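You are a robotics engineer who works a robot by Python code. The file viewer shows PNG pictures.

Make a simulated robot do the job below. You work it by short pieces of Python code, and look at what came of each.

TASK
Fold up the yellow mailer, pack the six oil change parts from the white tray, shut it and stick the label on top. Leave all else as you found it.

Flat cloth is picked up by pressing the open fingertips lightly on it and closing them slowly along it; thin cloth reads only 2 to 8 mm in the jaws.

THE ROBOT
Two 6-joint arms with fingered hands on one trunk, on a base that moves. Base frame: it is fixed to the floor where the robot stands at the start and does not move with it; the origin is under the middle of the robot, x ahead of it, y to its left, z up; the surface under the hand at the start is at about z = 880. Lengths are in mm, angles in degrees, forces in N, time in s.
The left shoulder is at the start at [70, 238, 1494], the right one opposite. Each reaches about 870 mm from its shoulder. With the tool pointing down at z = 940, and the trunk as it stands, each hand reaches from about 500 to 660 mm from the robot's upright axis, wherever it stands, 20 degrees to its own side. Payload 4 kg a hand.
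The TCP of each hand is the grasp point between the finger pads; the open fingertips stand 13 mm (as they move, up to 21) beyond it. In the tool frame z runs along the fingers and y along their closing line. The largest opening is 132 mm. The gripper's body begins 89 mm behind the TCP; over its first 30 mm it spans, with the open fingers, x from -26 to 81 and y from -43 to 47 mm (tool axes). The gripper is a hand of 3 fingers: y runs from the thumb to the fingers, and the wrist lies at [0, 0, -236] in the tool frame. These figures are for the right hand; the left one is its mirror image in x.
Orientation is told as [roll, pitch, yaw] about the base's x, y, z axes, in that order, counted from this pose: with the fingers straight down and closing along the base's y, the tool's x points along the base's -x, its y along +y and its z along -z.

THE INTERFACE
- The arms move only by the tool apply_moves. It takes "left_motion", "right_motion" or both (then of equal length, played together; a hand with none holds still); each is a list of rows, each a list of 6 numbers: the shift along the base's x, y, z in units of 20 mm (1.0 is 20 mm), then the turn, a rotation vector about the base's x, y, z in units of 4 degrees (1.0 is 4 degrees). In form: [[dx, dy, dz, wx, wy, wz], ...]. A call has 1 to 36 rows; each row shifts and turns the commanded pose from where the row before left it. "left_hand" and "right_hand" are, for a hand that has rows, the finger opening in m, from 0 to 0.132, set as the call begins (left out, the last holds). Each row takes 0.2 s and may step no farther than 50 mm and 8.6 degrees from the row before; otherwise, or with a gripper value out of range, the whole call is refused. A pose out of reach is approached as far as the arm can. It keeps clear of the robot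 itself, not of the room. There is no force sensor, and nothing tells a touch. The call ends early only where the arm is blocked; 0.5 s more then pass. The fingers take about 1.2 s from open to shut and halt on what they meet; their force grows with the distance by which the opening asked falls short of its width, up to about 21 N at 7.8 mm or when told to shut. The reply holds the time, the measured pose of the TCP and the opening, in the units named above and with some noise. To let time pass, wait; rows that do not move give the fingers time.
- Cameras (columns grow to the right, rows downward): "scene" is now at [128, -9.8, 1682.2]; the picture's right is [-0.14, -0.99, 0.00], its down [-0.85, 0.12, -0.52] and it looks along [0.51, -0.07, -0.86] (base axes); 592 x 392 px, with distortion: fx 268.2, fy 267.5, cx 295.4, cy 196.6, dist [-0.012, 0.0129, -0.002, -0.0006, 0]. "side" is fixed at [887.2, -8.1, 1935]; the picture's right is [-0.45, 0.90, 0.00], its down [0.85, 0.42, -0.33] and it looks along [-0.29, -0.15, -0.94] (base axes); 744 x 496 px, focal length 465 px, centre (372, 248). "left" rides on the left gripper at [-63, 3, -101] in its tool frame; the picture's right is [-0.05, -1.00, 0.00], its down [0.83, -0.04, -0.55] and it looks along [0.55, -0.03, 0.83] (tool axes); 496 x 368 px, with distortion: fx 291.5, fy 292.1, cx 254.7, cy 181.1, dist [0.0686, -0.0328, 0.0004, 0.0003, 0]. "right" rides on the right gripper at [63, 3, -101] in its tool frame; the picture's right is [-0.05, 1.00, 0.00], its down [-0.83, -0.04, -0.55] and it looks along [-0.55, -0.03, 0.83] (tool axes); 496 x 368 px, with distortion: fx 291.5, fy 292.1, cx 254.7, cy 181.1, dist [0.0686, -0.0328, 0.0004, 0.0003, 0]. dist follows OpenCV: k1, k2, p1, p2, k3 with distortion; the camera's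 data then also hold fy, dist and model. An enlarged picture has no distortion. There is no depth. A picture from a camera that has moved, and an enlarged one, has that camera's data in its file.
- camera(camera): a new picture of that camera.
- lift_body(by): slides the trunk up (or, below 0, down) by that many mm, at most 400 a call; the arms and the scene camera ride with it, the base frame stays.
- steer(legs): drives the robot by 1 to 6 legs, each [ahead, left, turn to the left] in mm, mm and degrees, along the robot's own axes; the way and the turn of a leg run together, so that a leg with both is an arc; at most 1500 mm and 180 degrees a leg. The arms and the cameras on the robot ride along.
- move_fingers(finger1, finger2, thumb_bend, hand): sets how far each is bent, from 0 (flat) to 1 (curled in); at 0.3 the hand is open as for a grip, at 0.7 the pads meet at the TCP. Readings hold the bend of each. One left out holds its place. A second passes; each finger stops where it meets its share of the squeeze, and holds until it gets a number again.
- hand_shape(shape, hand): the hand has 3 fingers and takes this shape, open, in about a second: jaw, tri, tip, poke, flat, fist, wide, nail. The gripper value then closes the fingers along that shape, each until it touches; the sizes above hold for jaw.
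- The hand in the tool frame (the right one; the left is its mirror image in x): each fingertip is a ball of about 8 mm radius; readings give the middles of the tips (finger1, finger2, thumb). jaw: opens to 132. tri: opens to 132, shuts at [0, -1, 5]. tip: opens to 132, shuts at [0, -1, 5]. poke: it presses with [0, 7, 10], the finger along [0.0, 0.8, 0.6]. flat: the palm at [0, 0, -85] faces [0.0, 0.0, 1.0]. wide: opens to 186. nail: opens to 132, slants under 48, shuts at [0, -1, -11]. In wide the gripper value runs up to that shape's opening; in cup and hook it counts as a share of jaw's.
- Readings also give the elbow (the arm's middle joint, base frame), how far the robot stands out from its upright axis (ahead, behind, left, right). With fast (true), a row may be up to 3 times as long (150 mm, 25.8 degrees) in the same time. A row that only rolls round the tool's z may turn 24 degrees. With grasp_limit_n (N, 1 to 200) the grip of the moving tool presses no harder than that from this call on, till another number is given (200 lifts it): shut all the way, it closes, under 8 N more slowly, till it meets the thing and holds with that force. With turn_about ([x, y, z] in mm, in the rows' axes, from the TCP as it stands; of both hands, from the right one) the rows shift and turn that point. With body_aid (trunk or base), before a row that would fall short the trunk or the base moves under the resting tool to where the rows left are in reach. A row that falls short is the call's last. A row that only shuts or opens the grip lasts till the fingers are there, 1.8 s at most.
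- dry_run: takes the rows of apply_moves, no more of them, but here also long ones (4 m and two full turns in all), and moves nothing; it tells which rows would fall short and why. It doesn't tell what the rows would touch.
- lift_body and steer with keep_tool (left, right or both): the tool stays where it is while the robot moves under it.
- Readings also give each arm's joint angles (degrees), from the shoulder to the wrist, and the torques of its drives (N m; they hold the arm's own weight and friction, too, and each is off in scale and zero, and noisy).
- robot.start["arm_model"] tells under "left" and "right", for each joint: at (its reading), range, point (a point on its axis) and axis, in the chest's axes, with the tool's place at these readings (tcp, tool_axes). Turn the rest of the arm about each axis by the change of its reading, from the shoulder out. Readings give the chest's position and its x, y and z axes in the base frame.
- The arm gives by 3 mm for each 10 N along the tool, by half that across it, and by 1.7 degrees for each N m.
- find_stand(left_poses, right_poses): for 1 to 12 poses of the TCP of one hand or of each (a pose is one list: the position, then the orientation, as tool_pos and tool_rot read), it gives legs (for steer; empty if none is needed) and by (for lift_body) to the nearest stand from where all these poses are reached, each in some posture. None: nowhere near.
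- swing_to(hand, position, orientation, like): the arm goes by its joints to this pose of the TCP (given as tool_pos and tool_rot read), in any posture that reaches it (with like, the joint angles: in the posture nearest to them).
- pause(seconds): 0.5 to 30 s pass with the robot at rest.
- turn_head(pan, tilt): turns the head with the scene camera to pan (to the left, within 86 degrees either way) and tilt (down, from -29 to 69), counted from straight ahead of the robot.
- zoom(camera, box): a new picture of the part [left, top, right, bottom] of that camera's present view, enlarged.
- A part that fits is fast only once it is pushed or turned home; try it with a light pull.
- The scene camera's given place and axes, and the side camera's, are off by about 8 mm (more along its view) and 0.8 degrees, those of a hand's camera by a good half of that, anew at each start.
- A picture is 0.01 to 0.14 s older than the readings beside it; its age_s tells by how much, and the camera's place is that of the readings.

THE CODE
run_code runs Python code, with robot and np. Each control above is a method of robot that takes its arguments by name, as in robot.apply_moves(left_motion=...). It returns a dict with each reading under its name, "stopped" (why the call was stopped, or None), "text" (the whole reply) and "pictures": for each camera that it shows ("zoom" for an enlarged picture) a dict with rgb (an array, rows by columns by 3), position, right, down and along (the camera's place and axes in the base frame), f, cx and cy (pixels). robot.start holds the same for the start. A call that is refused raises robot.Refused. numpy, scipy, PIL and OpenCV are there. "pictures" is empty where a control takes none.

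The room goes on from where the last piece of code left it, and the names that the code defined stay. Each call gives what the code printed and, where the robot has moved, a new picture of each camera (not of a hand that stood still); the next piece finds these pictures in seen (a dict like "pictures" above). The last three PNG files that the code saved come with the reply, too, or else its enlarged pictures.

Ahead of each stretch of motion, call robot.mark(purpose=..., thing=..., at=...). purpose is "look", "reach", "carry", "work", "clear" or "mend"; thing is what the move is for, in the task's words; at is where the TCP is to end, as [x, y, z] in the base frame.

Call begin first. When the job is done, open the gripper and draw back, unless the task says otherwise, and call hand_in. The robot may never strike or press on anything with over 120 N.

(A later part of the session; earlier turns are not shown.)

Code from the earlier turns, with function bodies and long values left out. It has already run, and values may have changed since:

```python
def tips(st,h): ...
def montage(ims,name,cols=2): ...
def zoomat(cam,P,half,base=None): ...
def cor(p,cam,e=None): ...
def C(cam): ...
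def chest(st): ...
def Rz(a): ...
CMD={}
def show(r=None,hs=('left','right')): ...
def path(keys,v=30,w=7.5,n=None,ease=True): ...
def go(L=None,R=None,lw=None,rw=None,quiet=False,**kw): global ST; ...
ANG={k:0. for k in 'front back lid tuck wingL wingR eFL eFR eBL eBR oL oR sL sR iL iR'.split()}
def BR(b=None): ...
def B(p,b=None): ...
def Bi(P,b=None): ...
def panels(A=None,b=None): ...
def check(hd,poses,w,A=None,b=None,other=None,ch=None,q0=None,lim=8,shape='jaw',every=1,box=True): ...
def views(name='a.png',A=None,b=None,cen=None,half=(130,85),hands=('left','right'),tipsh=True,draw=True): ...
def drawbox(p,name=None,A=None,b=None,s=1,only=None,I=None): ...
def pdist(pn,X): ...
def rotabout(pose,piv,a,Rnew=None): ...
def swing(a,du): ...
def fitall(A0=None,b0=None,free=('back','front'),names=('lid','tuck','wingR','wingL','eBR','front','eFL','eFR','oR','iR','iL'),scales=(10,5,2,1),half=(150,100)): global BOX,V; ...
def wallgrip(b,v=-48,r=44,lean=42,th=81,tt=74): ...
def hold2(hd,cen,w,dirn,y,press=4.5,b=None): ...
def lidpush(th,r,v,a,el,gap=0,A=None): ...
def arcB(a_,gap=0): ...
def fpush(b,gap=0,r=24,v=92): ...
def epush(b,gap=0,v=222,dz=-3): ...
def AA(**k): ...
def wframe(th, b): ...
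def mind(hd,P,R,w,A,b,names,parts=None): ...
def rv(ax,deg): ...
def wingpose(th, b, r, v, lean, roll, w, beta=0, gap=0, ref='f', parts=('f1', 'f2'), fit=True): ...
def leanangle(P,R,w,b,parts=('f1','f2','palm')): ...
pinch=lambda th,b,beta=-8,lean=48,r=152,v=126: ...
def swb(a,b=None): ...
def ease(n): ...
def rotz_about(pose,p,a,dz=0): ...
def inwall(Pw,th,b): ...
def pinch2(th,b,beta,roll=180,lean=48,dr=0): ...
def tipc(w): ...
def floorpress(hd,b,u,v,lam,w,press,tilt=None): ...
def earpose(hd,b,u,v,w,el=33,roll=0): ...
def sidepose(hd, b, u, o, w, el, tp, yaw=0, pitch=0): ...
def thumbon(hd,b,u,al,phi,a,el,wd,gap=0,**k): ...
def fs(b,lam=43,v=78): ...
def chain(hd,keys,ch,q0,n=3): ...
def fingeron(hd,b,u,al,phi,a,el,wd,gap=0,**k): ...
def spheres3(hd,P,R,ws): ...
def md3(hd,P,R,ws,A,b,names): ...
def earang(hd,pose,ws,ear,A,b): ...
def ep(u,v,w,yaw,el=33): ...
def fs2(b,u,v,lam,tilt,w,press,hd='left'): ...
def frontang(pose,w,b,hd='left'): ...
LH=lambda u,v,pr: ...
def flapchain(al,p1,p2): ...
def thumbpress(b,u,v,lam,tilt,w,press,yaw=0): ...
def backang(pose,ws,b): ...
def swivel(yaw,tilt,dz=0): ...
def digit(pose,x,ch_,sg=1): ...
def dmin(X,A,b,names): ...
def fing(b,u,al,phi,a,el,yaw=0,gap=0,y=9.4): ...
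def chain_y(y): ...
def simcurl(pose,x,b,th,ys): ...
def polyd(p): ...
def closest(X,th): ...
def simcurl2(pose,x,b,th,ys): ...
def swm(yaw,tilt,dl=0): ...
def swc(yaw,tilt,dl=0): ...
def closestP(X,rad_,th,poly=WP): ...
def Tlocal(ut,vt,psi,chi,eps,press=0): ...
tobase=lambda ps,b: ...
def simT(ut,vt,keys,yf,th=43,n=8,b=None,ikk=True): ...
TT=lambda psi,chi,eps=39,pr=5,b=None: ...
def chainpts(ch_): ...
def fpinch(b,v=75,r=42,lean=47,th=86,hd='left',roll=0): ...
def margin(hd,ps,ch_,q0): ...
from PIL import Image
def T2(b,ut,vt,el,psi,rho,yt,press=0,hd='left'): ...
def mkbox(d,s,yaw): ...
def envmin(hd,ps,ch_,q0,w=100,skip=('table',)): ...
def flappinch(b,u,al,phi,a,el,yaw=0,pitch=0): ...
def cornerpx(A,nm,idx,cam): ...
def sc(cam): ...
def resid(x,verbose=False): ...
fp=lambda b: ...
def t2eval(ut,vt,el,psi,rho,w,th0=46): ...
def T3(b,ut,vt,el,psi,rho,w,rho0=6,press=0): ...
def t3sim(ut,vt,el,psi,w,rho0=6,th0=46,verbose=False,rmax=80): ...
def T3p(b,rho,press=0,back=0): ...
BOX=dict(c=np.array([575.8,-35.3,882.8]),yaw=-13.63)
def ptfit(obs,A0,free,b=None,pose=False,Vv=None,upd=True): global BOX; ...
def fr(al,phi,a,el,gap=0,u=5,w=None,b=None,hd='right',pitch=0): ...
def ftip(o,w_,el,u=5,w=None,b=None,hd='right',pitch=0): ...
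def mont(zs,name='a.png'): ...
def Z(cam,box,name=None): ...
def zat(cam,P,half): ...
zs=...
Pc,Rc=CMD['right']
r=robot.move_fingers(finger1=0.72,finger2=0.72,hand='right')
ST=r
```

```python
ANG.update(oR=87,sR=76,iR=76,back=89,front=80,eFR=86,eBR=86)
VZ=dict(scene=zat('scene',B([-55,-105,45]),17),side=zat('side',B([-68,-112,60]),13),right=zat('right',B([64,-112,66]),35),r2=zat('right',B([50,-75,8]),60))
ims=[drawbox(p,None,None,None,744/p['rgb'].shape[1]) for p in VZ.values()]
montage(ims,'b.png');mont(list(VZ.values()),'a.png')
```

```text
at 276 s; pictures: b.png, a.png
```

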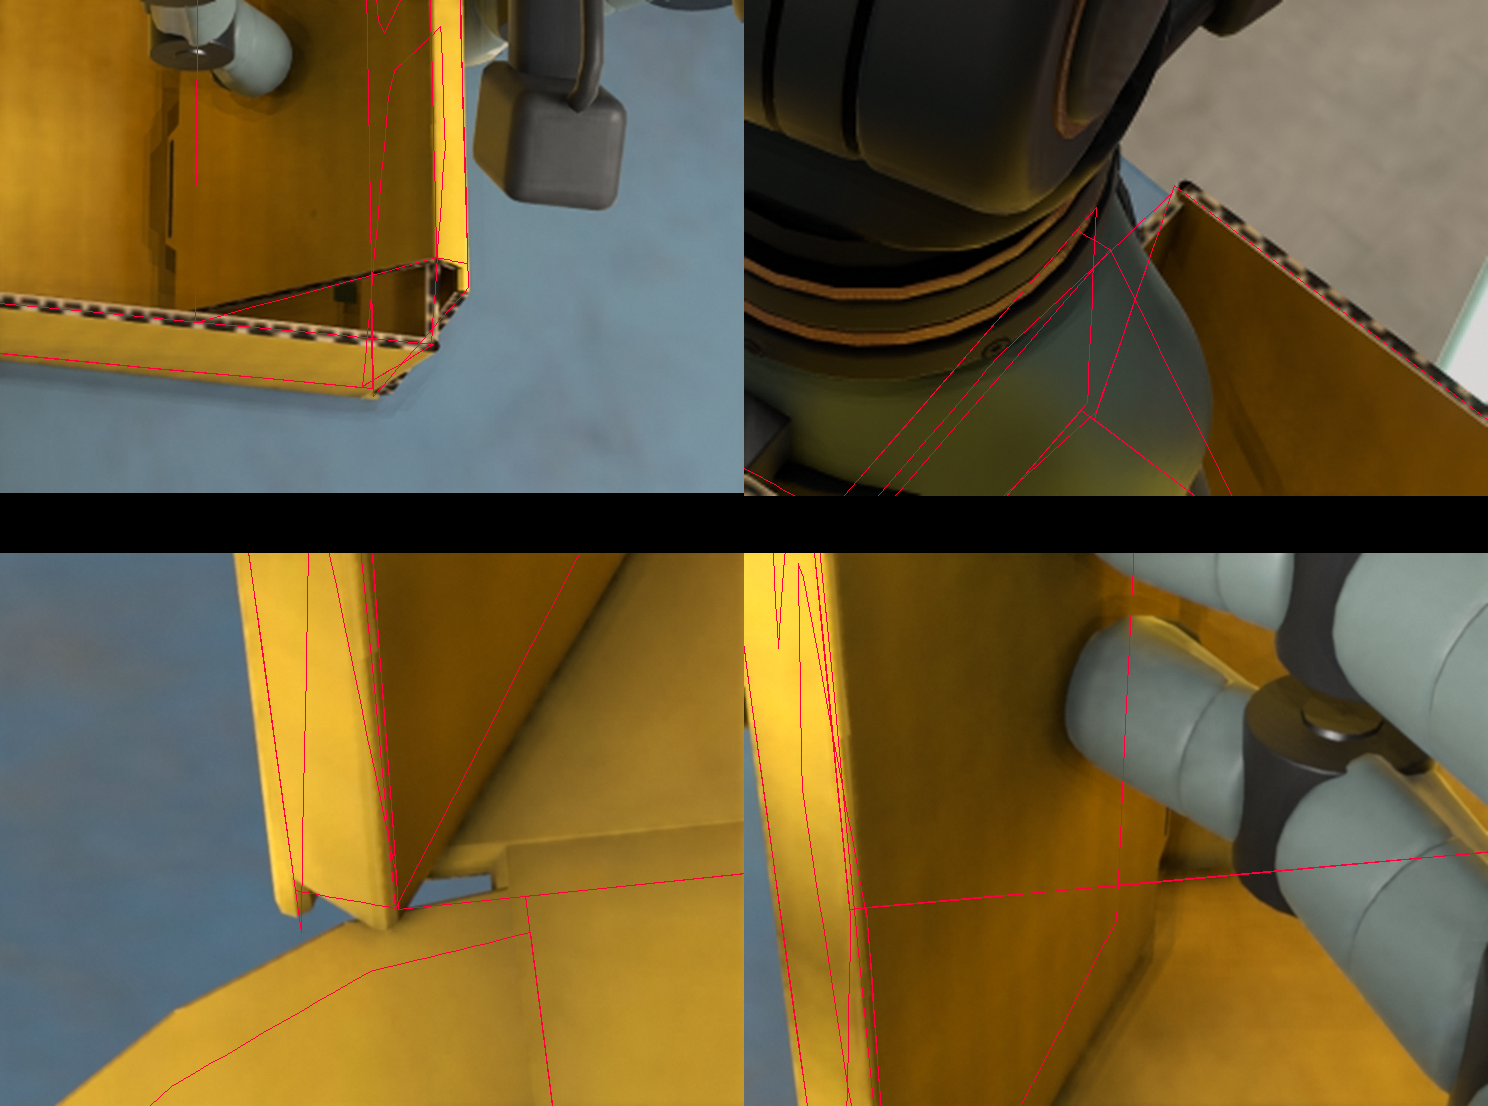

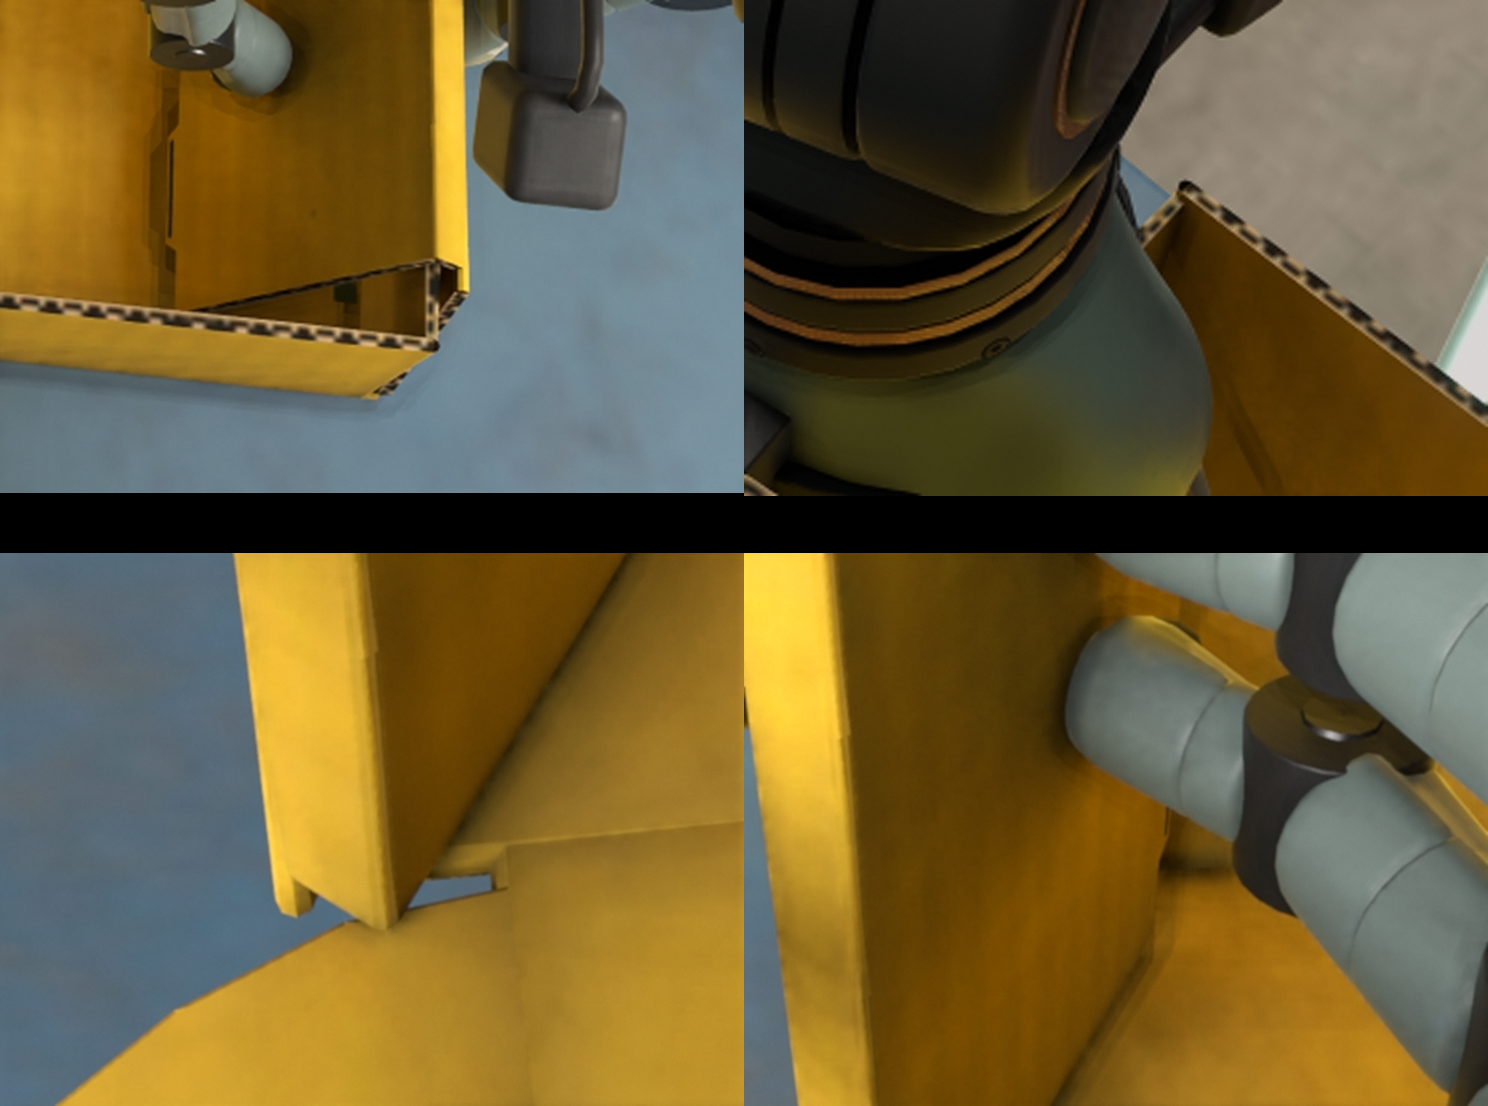

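```python
Pc,Rc=CMD['right']
go(R=[(Pc+BR()@[0,-1.5,-1],Rc)],rw=0,grasp_limit_n=200)
print(Bi(tips(ST,'right')),ST['right_bend'],ST['right_shape'])
print(ST['text'][:200])
V=views('a.png',cen=B([0,-100,35]),half=(55,36),draw=False)
```

```text
t 276.4 stopped None base [170.4, 75.6, 0.1] chest z 1431.3
right [ 547.6 -133.1  930.8] err [0.3 3.  5.8] [ 0.5 -0.4  0.7] w 21.2 q [  -7.8   -1.3  113.4    3.2 -104.3  -76.2] 
    tq [2.2, 1.43, 4.02, -0.48, -0.65, 0.04] tips [[11.8, 17.2, 4.8], [-11.8, 16.5, 6.3], [-0.5, -22.3, 2.4]]
[[ -16.4  -84.3   44.5]
 [   7.2  -84.6   43.1]
 [  -3.6 -123.7   43.8]] [0.65, 0.64, 0.61] wide
time_s: 276.4
left_tool_pos: [668.5, 47.7, 927.4]
left_tool_rot: [58.9, -31.5, -162.5]
left_width: 85.7
left_shape: jaw
left_bend: [0.43, 0.43, 0.46]
left_fingertips: [[-11.8, 51.3, 4.9], [11.8, 51.8,
at 276 s; pictures: scene, right, side, a.png
```

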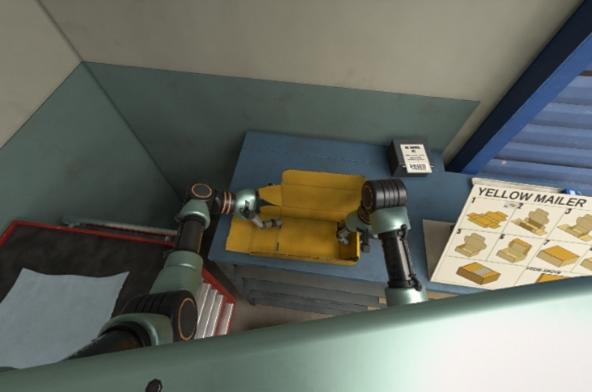

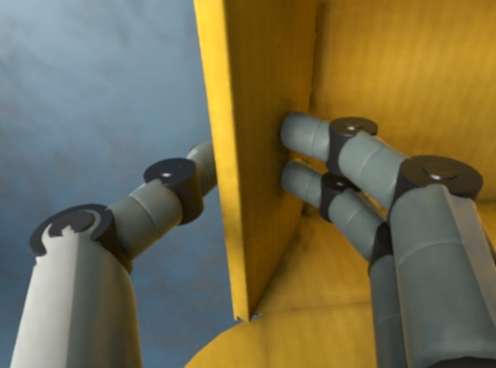

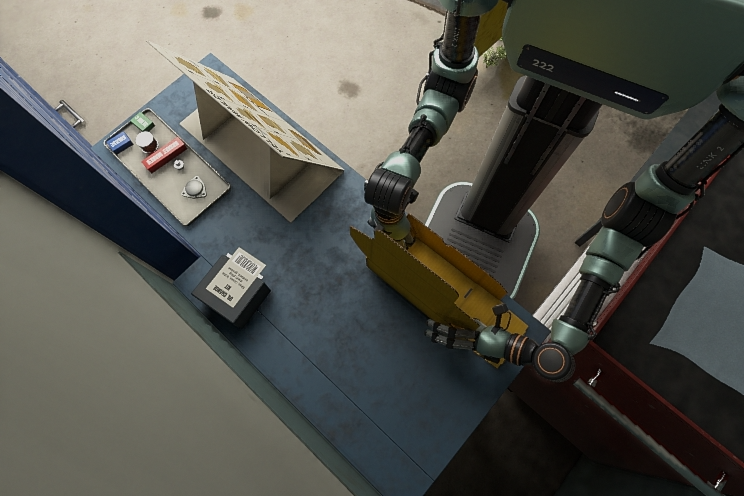

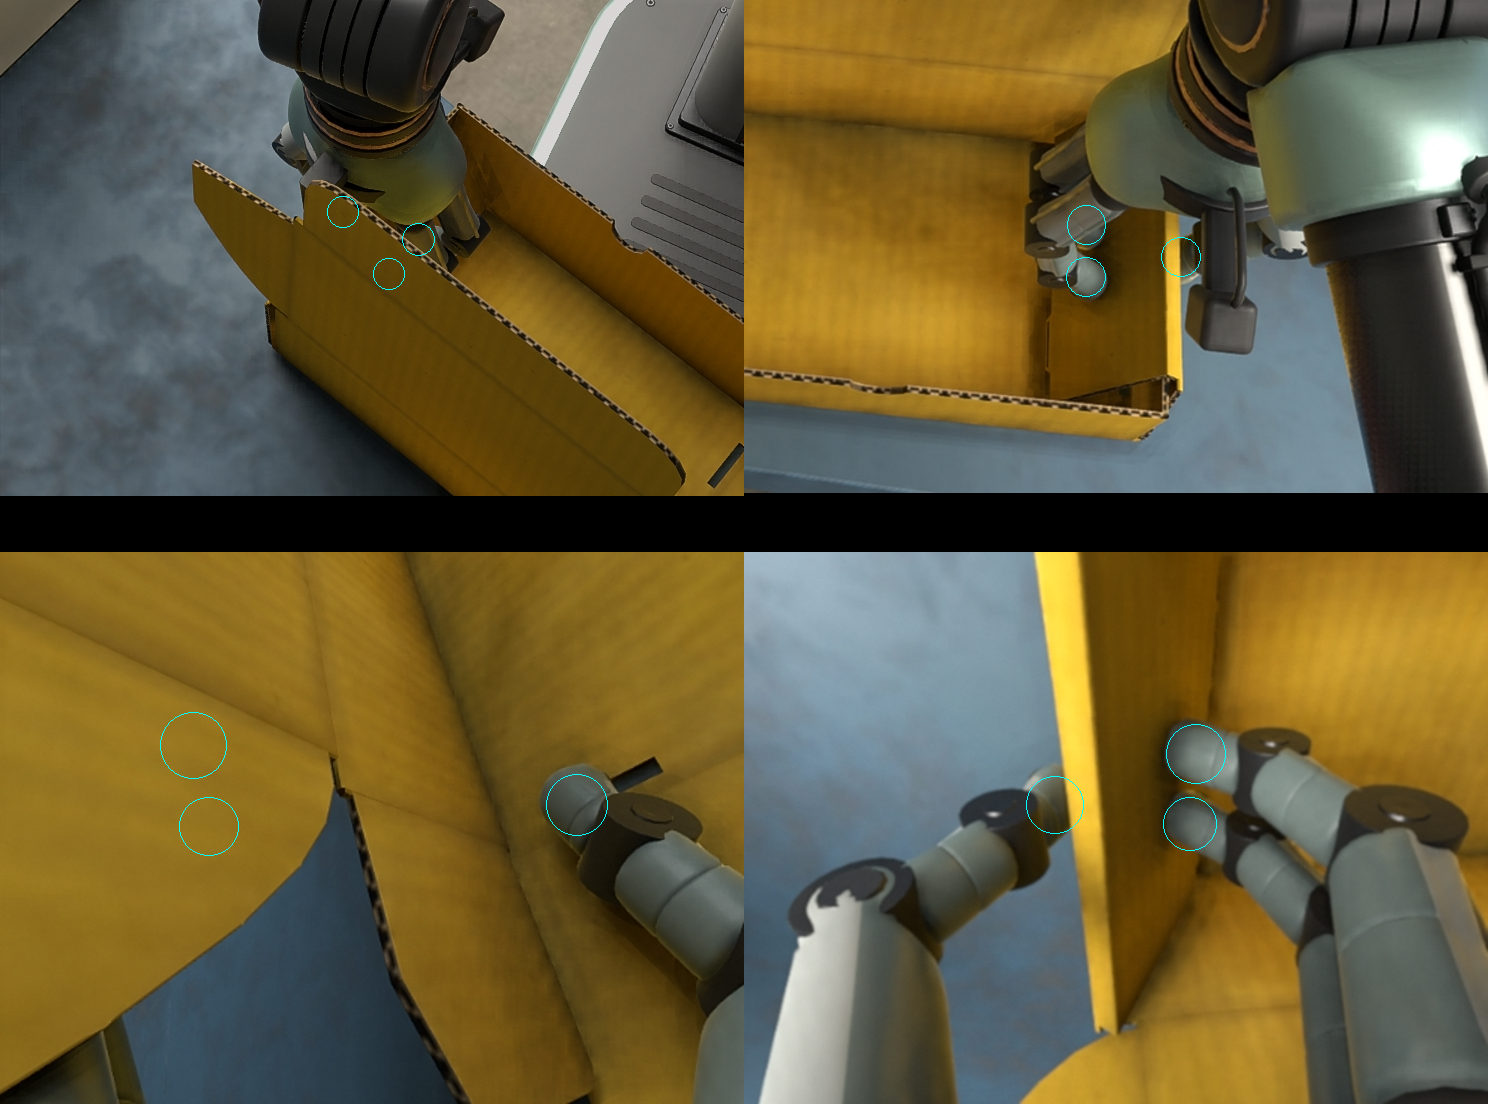

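```python
r=robot.pause(seconds=1.0);ST=r;show(hs=('right',));print(Bi(tips(ST,'right')),ST['right_bend'])
```

```text
t 277.4 stopped None base [170.4, 75.6, 0.1] chest z 1431.3
right [ 547.6 -133.2  930.8] err [0.3 2.9 5.8] [ 0.5 -0.4  0.7] w 21.3 q [  -7.8   -1.3  113.4    3.2 -104.3  -76.2] 
    tq [2.6, 0.7, 4.1, -0.55, -0.86, 0.04] tips [[11.8, 17.2, 4.8], [-11.8, 16.5, 6.3], [-0.5, -22.3, 2.4]]
[[ -16.3  -84.4   44.5]
 [   7.3  -84.7   43.1]
 [  -3.5 -123.8   43.8]] [0.65, 0.64, 0.61]
at 277 s; pictures: scene, side
```

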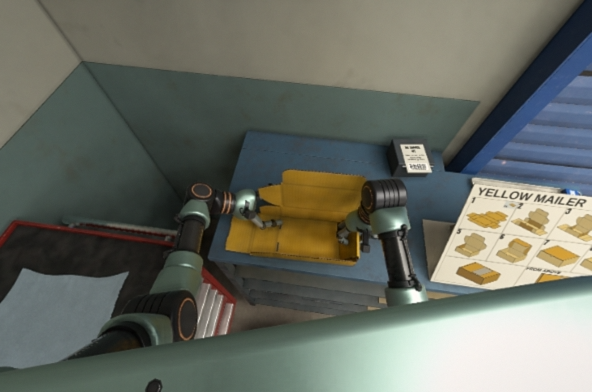

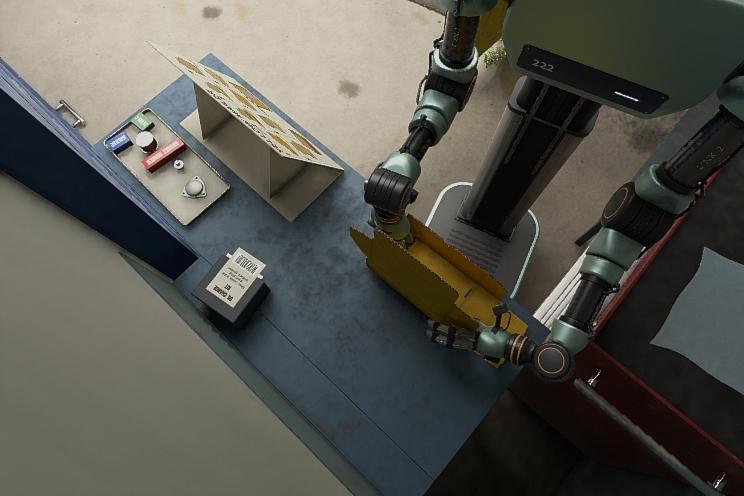

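```python
r=robot.move_fingers(finger1=0.76,finger2=0.76,hand='right');ST=r;show(hs=('right',));print(Bi(tips(ST,'right')),ST['right_bend'])
print(r['text'][:300])
V=views('a.png',cen=B([0,-100,35]),half=(55,36),draw=False,hands=('right',))
```

```text
t 278.3 stopped None base [170.4, 75.5, 0.1] chest z 1431.3
right [ 547.5 -132.8  929.2] err [0.2 3.3 4.2] [ 0.5 -0.3  0.6] w 25.2 q [  -7.8   -1.2  113.4    3.2 -104.4  -76.1] 
    tq [2.96, 0.66, 4.24, -0.25, -0.8, 0.02] tips [[11.8, 17.2, 4.8], [-11.5, 17.8, 7.1], [0.0, -21.1, 3.1]]
[[ -16.5  -84.    43. ]
 [   6.8  -83.    40.8]
 [  -4.3 -122.2   41.6]] [0.64, 0.64, 0.61]
time_s: 278.3
left_tool_pos: [668.5, 47.6, 927.4]
left_tool_rot: [58.8, -31.6, -162.6]
left_width: 85.7
left_shape: jaw
left_bend: [0.43, 0.43, 0.46]
left_fingertips: [[-11.8, 51.3, 4.9], [11.8, 51.8, 5.0], [-0.4, -44.8, 3.8]]
left_joint angles: [18.1, -6.7, 0.0, 57.7, 58.6, -80.8, -65.6]
left_joint
at 278 s; pictures: scene, right, side, a.png
```

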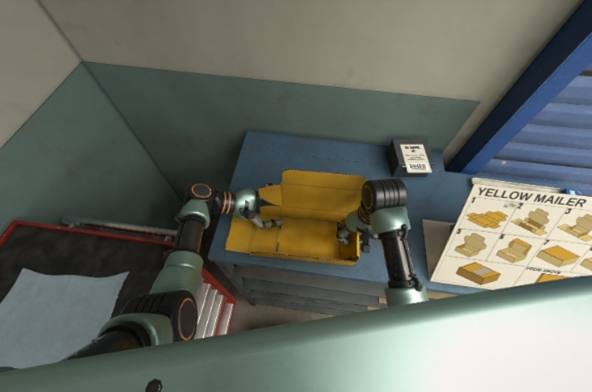

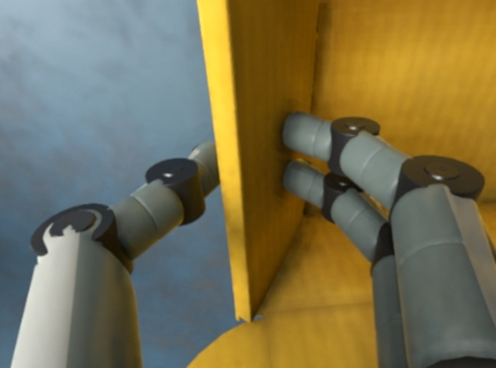

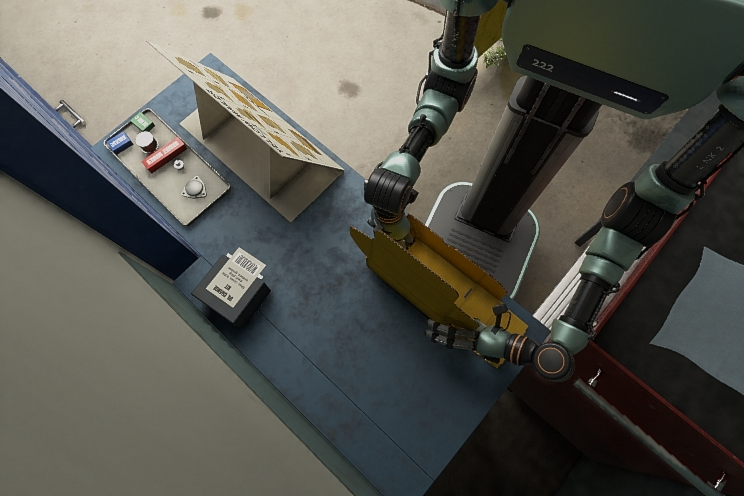

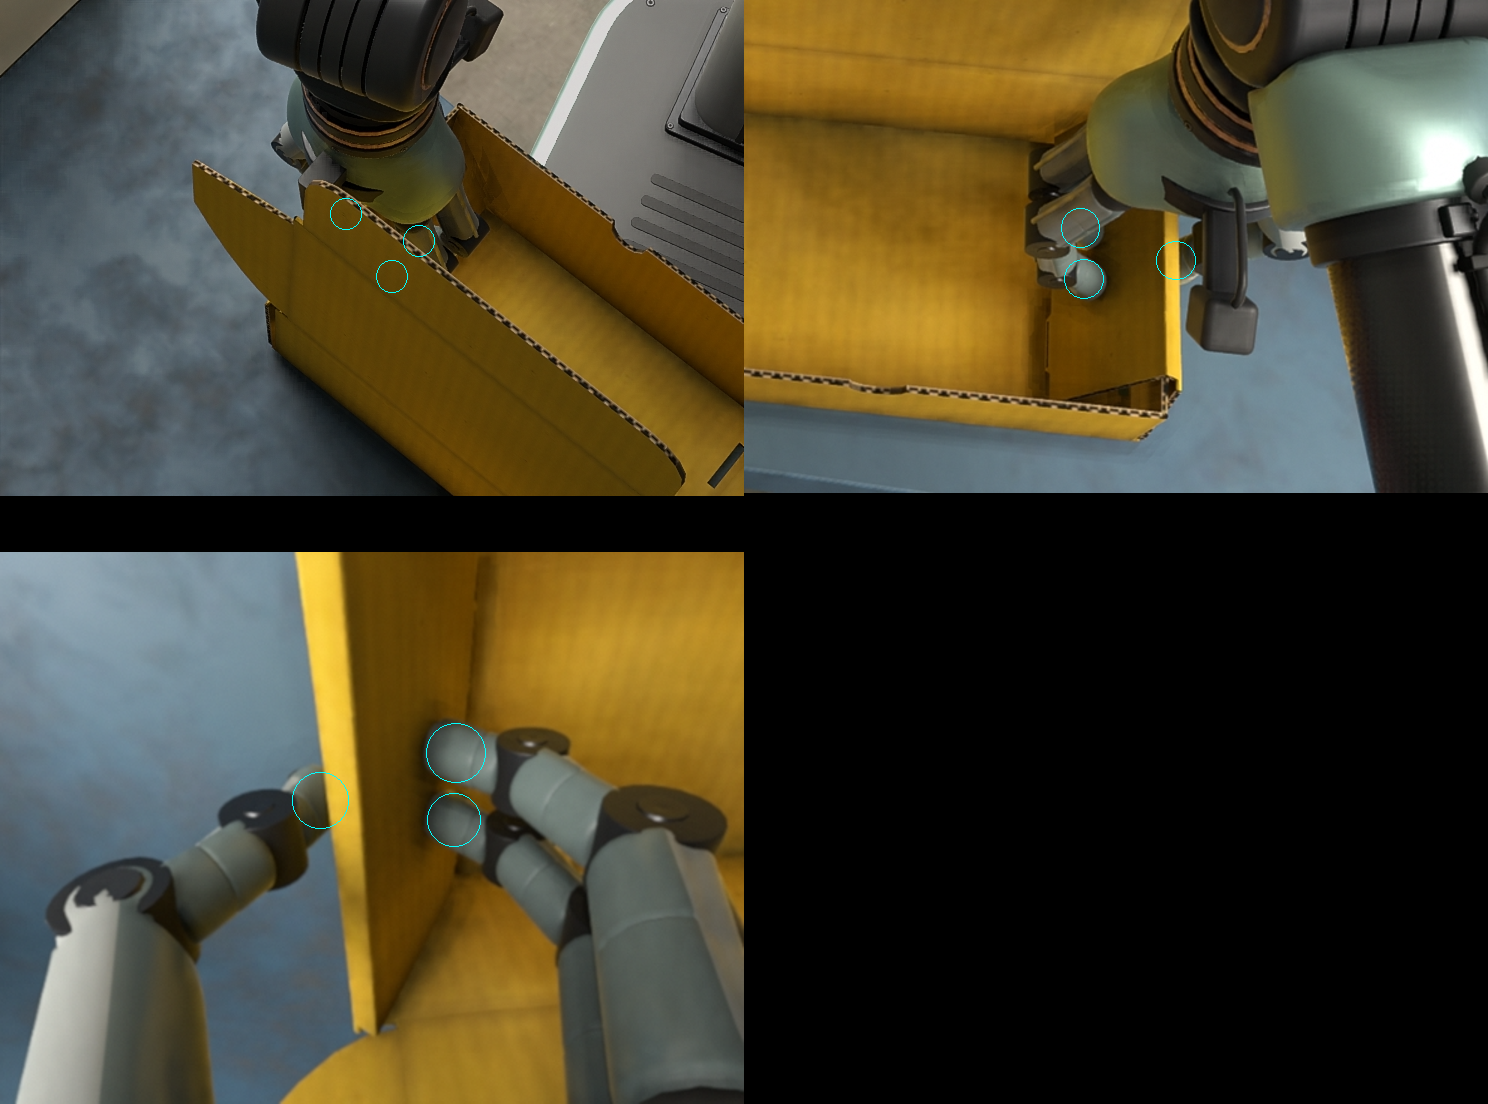

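```python
ANG.update(oR=87,sR=50,iR=100,back=89,front=80)
ch_=chest(ST);qL=np.array(ST['left_joint angles'])
EL=26
def ep(v,w=36,u=0,el=None,tz=4.6,psi=0,b=None,rho=0):
    P_,R_=earpose('left',b or BOX,u,v,w,el or EL,rho);R_=Rz(-psi)@R_;return P_-R_[:,2]*tz,R_
A80=AA(back=80,lid=1,wingL=0)
sb=ep(192,52,tz=-12)
k1=[CMD['left'],T3p(BOX,44,-3,10),T3p(BOX,36,-6,62),T3p(BOX,22,-8,100),sb]
o1=path(k1,v=24,w=6.5)
check('left',o1,88,A=A80,lim=12)
def wsph(ps,yt):
    out=[]
    for nm_,x_,sg in(('f1',-12,1),('f2',12,1),('th',0,-1)):
        X_=digit(ps,x_,chain_y(yt),sg);out.append((nm_,X_))
    return out
def wclear(ps,yt,A,names,b=None):
    pn=panels(A,b or BOX);o=[]
    for nm_,X_ in wsph(ps,yt):
        rad_=np.r_[8,11.5,np.full(8,10.5),np.full(12,9.5),np.full(5,8.6)]
        o.append(min((round(float((pdist(pn[k],X_)-rad_).min()),1),k,nm_,int((pdist(pn[k],X_)-rad_).argmin())) for k in names))
    return o
NM=['eBL','eFL','wingL','back','front','oL','iL','base']
for yt in(53,75,88,101): print('open',yt,wclear(sb,yt,A80,NM))
for v_ in(180,165,152): print('in',v_,wclear(ep(v_,38,tz=-12),101,A80,NM))
for v_ in(152,120,90,100): print(v_,envmin('left',ep(v_),ch_,qL))
```

```text
0 [670  49 927] [ 19  -6  56  59 -80 -64]  table:thtip:-0 base:thtip:-4 lid:f1:2 wingL:f1:-11 oL:thtip:-3
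1 [675  56 931] [ 20  -5  56  60 -81 -58]  table:thtip:8 base:thtip:4 wingL:f1:-9 oL:thtip:4
2 [678  70 937] [ 20  -4  57  61 -82 -53]  wingL:f1:-3 oL:thtip:12
3 [680  93 942] [ 20  -1  58  63 -84 -49]  wingL:f1:9
4 [683 115 944] [ 20   1  58  65 -85 -45]  
5 [687 136 945] [ 21   3  56  67 -86 -40]  
6 [690 147 945] [ 22   5  55  68 -87 -35]  
7 [684 147 944] [ 24   4  52  67 -89 -31]  
8 [664 146 940] [ 23   4  53  66 -93 -27]  
9 [635 143 933] [ 20   4  56  64 -96 -22]  eBL:f1tip:4
10 [619 141 930] [ 18   3  57  64 -97 -19]  eBL:f2tip:10
open 53 [(10.3, 'eBL', 'f1', 26), (9.4, 'eBL', 'f2', 0), (12.3, 'eFL', 'th', 26)]
open 75 [(-4.5, 'eBL', 'f1', 0), (1.2, 'eBL', 'f2', 0), (-5.4, 'eFL', 'th', 0)]
open 88 [(9.4, 'eBL', 'f1', 26), (14.5, 'eBL', 'f2', 0), (7.2, 'eFL', 'th', 0)]
open 101 [(23.3, 'eBL', 'f1', 25), (27.5, 'eBL', 'f2', 25), (21.1, 'eFL', 'th', 26)]
in 180 [(10.5, 'eBL', 'f1', 21), (19.5, 'eBL', 'f2', 21), (12.2, 'eFL', 'th', 21)]
in 165 [(2.6, 'eBL', 'f1', 18), (8.5, 'eBL', 'f2', 19), (1.1, 'eFL', 'th', 19)]
in 152 [(-2.5, 'eBL', 'f1', 17), (-0.7, 'eBL', 'f2', 16), (-7.8, 'eFL', 'th', 16)]
152 (10, 35, 'chest', 'fore', array([ 17.7,   0.5,   0. ,  57.1,  61.6, -95.5, -19.9]))
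120 (7, 39, 'chest', 'fore', array([ 16. ,  -3. ,   0. ,  59.2,  58.7, -94.2, -18.5]))
90 (4, 51, 'chest', 'fore', array([ 14.8,  -6.4,   0. ,  60.5,  55.8, -92.9, -17.6]))
100 (5, 46, 'chest', 'fore', array([ 15.2,  -5.3,   0. ,  60.2,  56.8, -93.3, -17.8]))
at 278 s; pictures: none, as the robot has not moved
```

```python
sb=ep(192,50)
k1=[CMD['left'],T3p(BOX,44,-3,10),T3p(BOX,36,-6,62),T3p(BOX,22,-8,108),sb]
o1=path(k1,v=24,w=6.5)
check('left',o1,88,A=A80,lim=12)
for yt in(53,65,75,88,101): print('open',yt,wclear(sb,yt,A80,NM))
robot.mark(purpose='reach',thing='yellow mailer (the two left ears)',at=sb[0].round().tolist())
go(L=o1)
r=robot.hand_shape(shape='wide',hand='left');ST=r;show()
print(Bi(tips(ST,'left')),Bi(tips(ST,'right')))
V=views('a.png',A=A80,cen=B([0,0,40]),half=(125,85))
```

```text
0 [670  49 927] [ 19  -6  56  59 -80 -64]  table:thtip:-0 base:thtip:-4 lid:f1:2 wingL:f1:-11 oL:thtip:-3
1 [675  56 931] [ 20  -5  56  60 -81 -58]  table:thtip:8 base:thtip:4 wingL:f1:-9 oL:thtip:4
2 [678  69 936] [ 20  -4  57  61 -82 -53]  wingL:f1:-3 oL:thtip:12
3 [680  93 942] [ 20  -1  58  63 -84 -49]  wingL:f1:9
4 [683 116 945] [ 20   1  58  65 -85 -45]  
5 [687 140 946] [ 21   4  57  68 -86 -40]  
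6 [690 155 947] [ 22   5  55  69 -87 -35]  
7 [684 155 946] [ 24   5  53  68 -90 -31]  
8 [665 155 943] [ 23   5  53  66 -93 -26]  
9 [638 155 938] [ 21   5  56  66 -97 -22]  
10 [622 155 935] [ 19   5  58  65 -98 -19]  
open 53 [(16.8, 'eBL', 'f1', 0), (20.2, 'eBL', 'f2', 0), (19.9, 'eFL', 'th', 0)]
open 65 [(9.5, 'eBL', 'f1', 0), (15.2, 'eBL', 'f2', 0), (12.1, 'eFL', 'th', 0)]
open 75 [(8.4, 'eBL', 'f1', 0), (15.2, 'eBL', 'f2', 0), (9.5, 'eFL', 'th', 0)]
open 88 [(20.5, 'eBL', 'f1', 0), (26.1, 'eBL', 'f2', 0), (19.8, 'eFL', 'th', 0)]
open 101 [(34.5, 'eBL', 'f1', 26), (38.7, 'eBL', 'f2', 26), (33.2, 'eFL', 'th', 0)]
t 281.1 stopped None base [170.4, 75.6, 0.1] chest z 1431.4
left [622.6 154.6 936.7] err [ 0.6 -0.7  1.9] [ 0.1 -0.1 -0.6] w 89.3 q [ 18.4   4.6  59.1  64.9 -99.  -18.8] 
    tq [10.81, 0.95, 5.09, 0.73, -0.27, 0.07] tips [[-10.9, 52.8, 6.3], [12.1, 52.6, 5.0], [-0.5, -53.6, 4.1]]
t 282.0 stopped None base [170.4, 75.6, 0.1] chest z 1431.4
left [622.7 154.5 936.7] err [ 0.7 -0.8  1.9] [ 0.1 -0.2 -0.6] w 155.8 q [ 18.5   4.6  59.   64.9 -99.  -18.9] 
    tq [10.14, 1.5, 5.53, 0.75, -0.11, 0.0] tips [[-11.7, 100.2, -10.5], [11.7, 100.3, -10.9], [0.1, -99.2, -11.9]]
right [ 547.3 -133.1  929.1] err [-0.   3.   4.1] [ 0.5 -0.1  0.6] w 24.8 q [  -8.    -1.2  113.5    3.2 -104.4  -76.1] 
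    tq [3.28, -0.05, 4.32, -0.1, -0.42, 0.0] tips [[11.8, 17.2, 4.8], [-11.5, 17.8, 7.1], [0.0, -21.1, 3.1]]
[[101.1 198.7  69.3]
 [101.3 209.4  48.4]
 [-98.2 207.3  58.8]] [[ -16.6  -84.4   42.9]
 [   6.6  -83.3   40.6]
 [  -4.4 -122.6   41.6]]
at 282 s; pictures: scene, left, side, a.png
```

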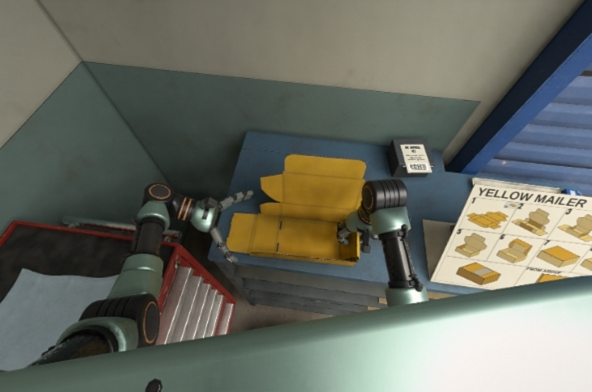

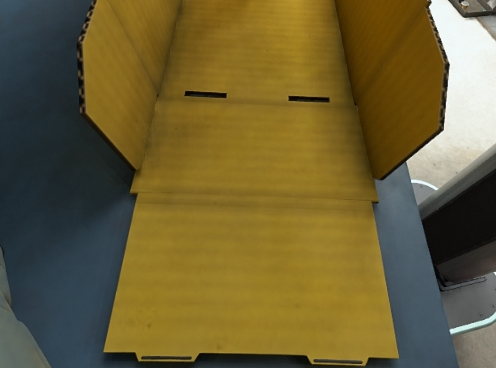

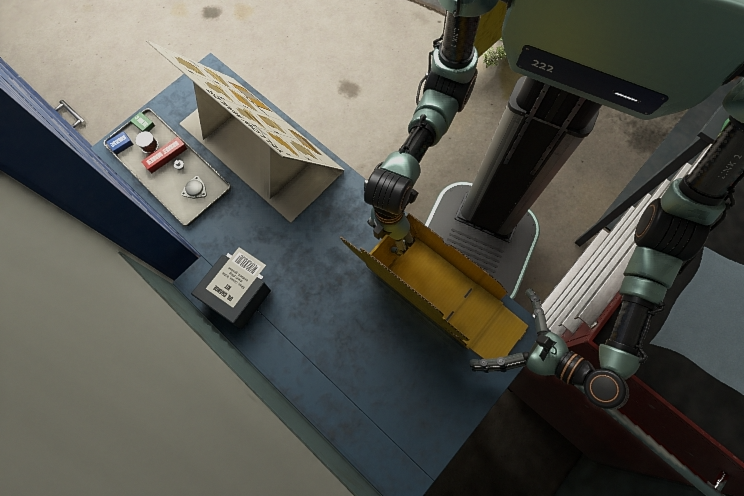

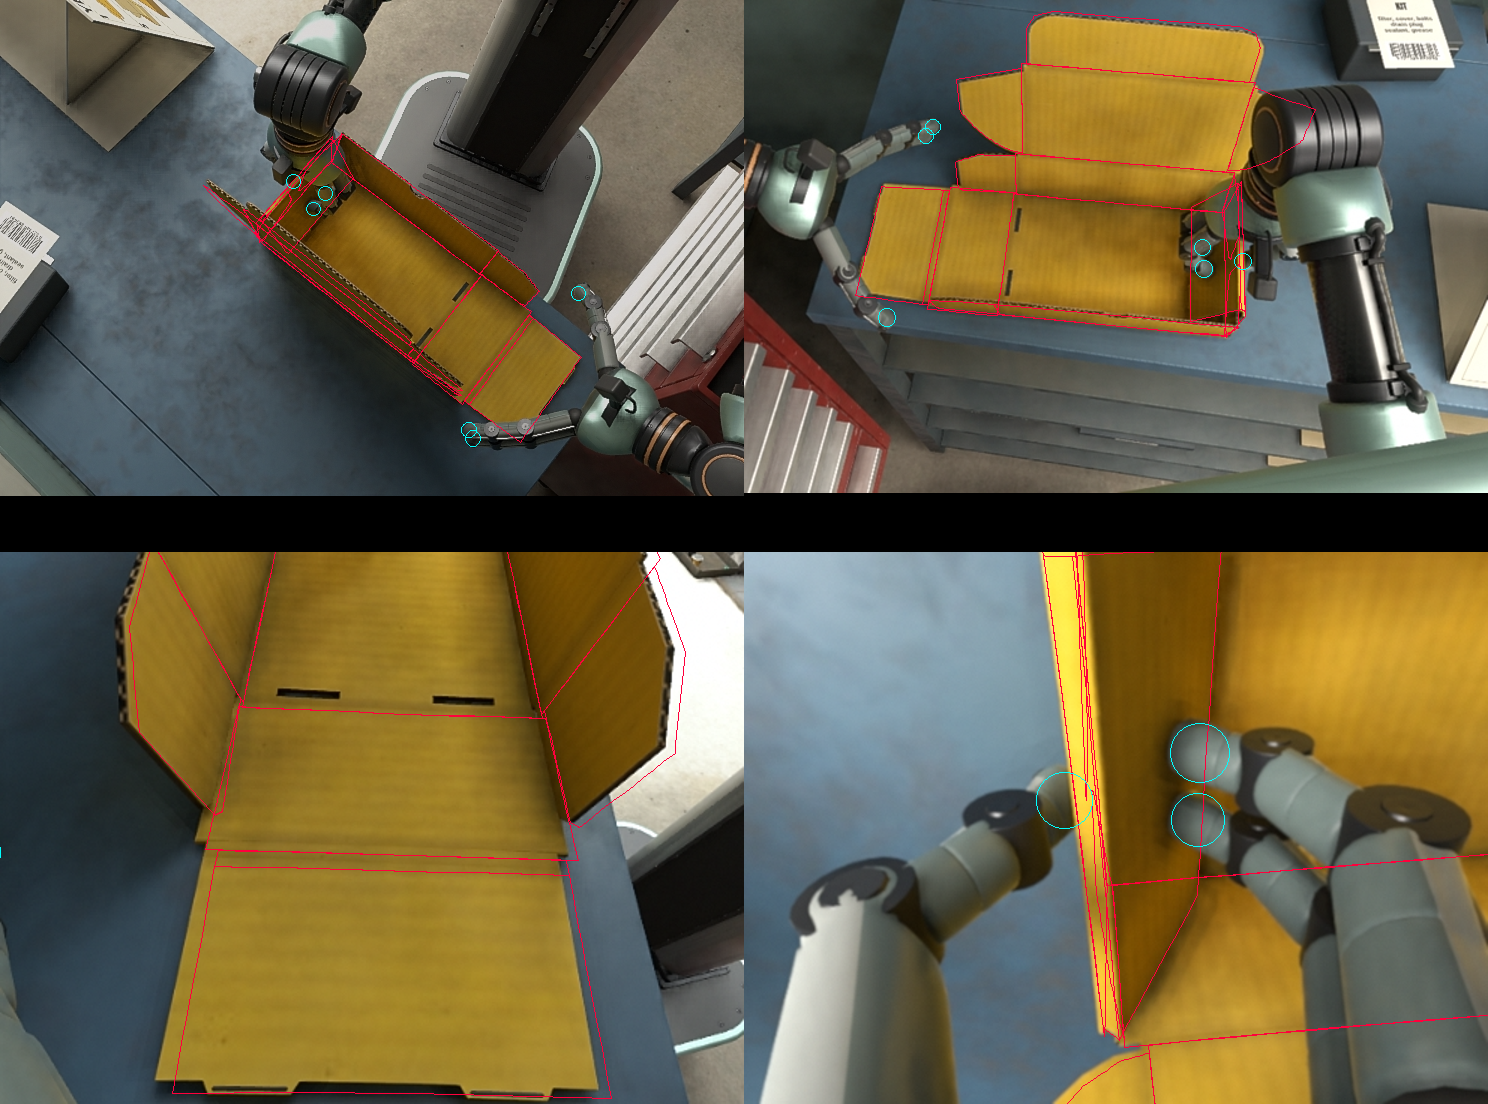

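```python
ANG.update(back=81,lid=1,wingL=0)
BOX=dict(c=BOX['c']+BR()@[1.2,0.5,0],yaw=BOX['yaw']-0.45)
o1=path([CMD['left'],ep(153,35)],v=16)
robot.mark(purpose='work',thing='yellow mailer (fold both left ears in)',at=ep(94,35)[0].round().tolist())
go(L=o1,quiet=True)
print(Bi(tips(ST,'left')))
o2=[ep(v_,35) for v_ in(153,153,153,151,147)]
go(L=o2,lw=50)
print(Bi(tips(ST,'left')),Bi(tips(ST,'right')))
ANG.update(eBL=50,eFL=50)
V=views('a.png',cen=B([0,60,40]),half=(100,65))
```

```text
[[ 101.7  163.7   56.2]
 [ 100.7  173.7   33.7]
 [-103.5  173.6   46.6]]
t 286.2 stopped None base [170.4, 75.6, 0.1] chest z 1431.4
left [612.1 111.  920.8] err [-1.8 -0.5  1. ] [ 0.1 -0.1 -0.4] w 71.3 q [ 17.6  -0.3  57.7  60.7 -96.1 -19.7] 
    tq [9.92, -1.42, 6.14, 0.84, -0.27, 0.08] tips [[-12.0, 47.0, 6.5], [12.1, 35.1, 5.6], [0.6, -45.9, 4.8]]
[[ 45.3 138.8  46. ]
 [ 33.5 150.3  24.7]
 [-47.5 146.5  35.3]] [[ -17.2  -85.1   42.7]
 [   6.9  -84.7   40.1]
 [  -4.7 -123.2   41.5]]
at 287 s; pictures: scene, left, side, a.png
```

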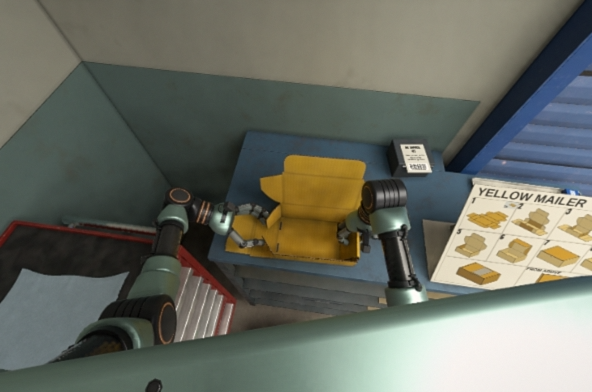

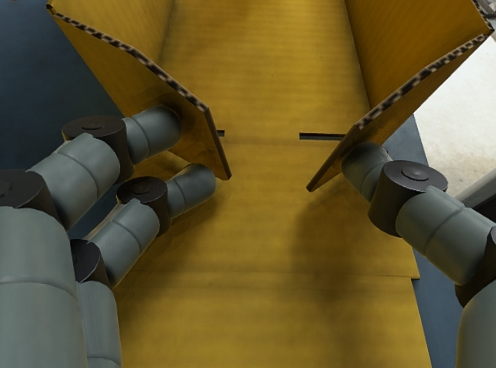

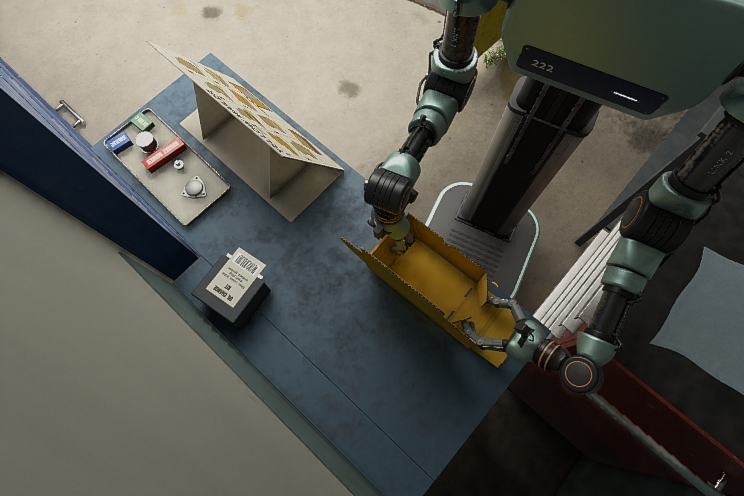

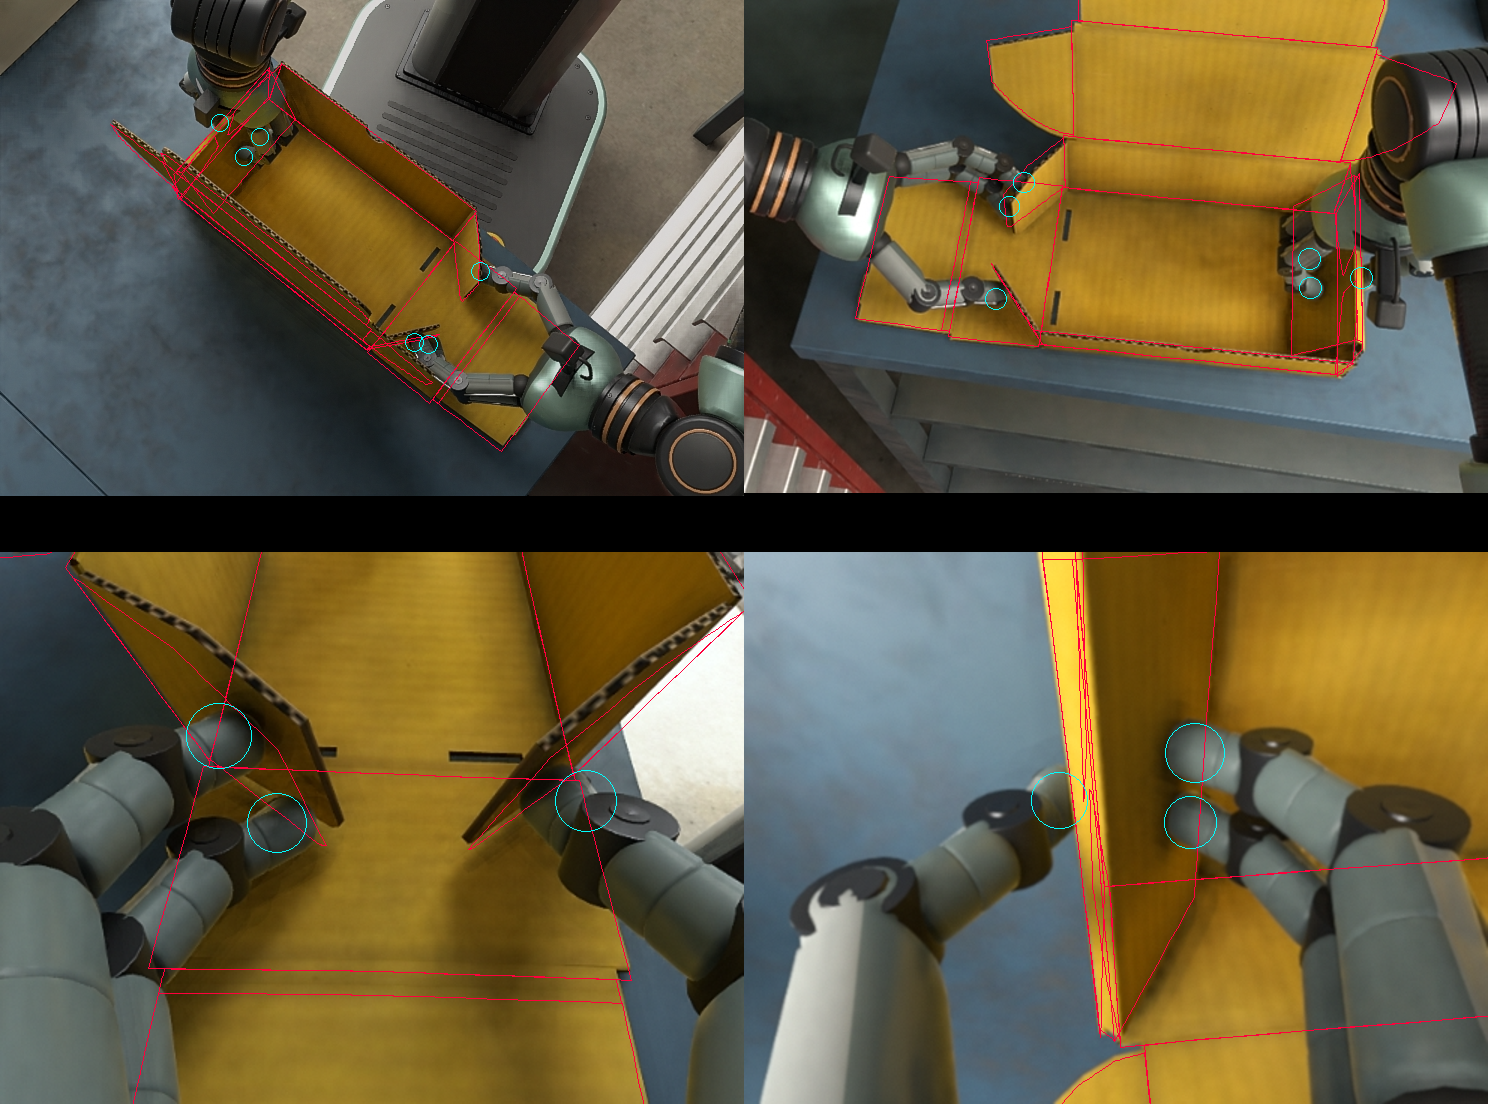

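```python
o2=path([CMD['left'],ep(107,35,u=1)],v=9)
go(L=o2,lw=44)
print(Bi(tips(ST,'left')),Bi(tips(ST,'right')))
ANG.update(eBL=115,eFL=115)
V=views('a.png',cen=B([0,60,40]),half=(100,65))
```

```text
t 288.9 stopped None base [170.4, 75.6, 0.1] chest z 1431.4
left [604.2  72.6 919.4] err [-0.9  0.1 -0.4] [ 0.1 -0.1 -0.5] w 39.3 q [ 16.   -4.7  59.4  57.  -94.3 -18.5] 
    tq [9.67, -2.29, 5.59, 0.99, -0.31, 0.07] tips [[-12.5, 26.2, 4.5], [12.3, 26.4, 5.0], [0.6, -25.7, 2.9]]
[[ 26.2 101.3  45.9]
 [ 26.5 111.7  23.4]
 [-25.6 109.   34.8]] [[ -17.4  -85.2   42.6]
 [   6.8  -84.7   40. ]
 [  -4.8 -123.3   41.4]]
at 289 s; pictures: scene, left, side, a.png
```

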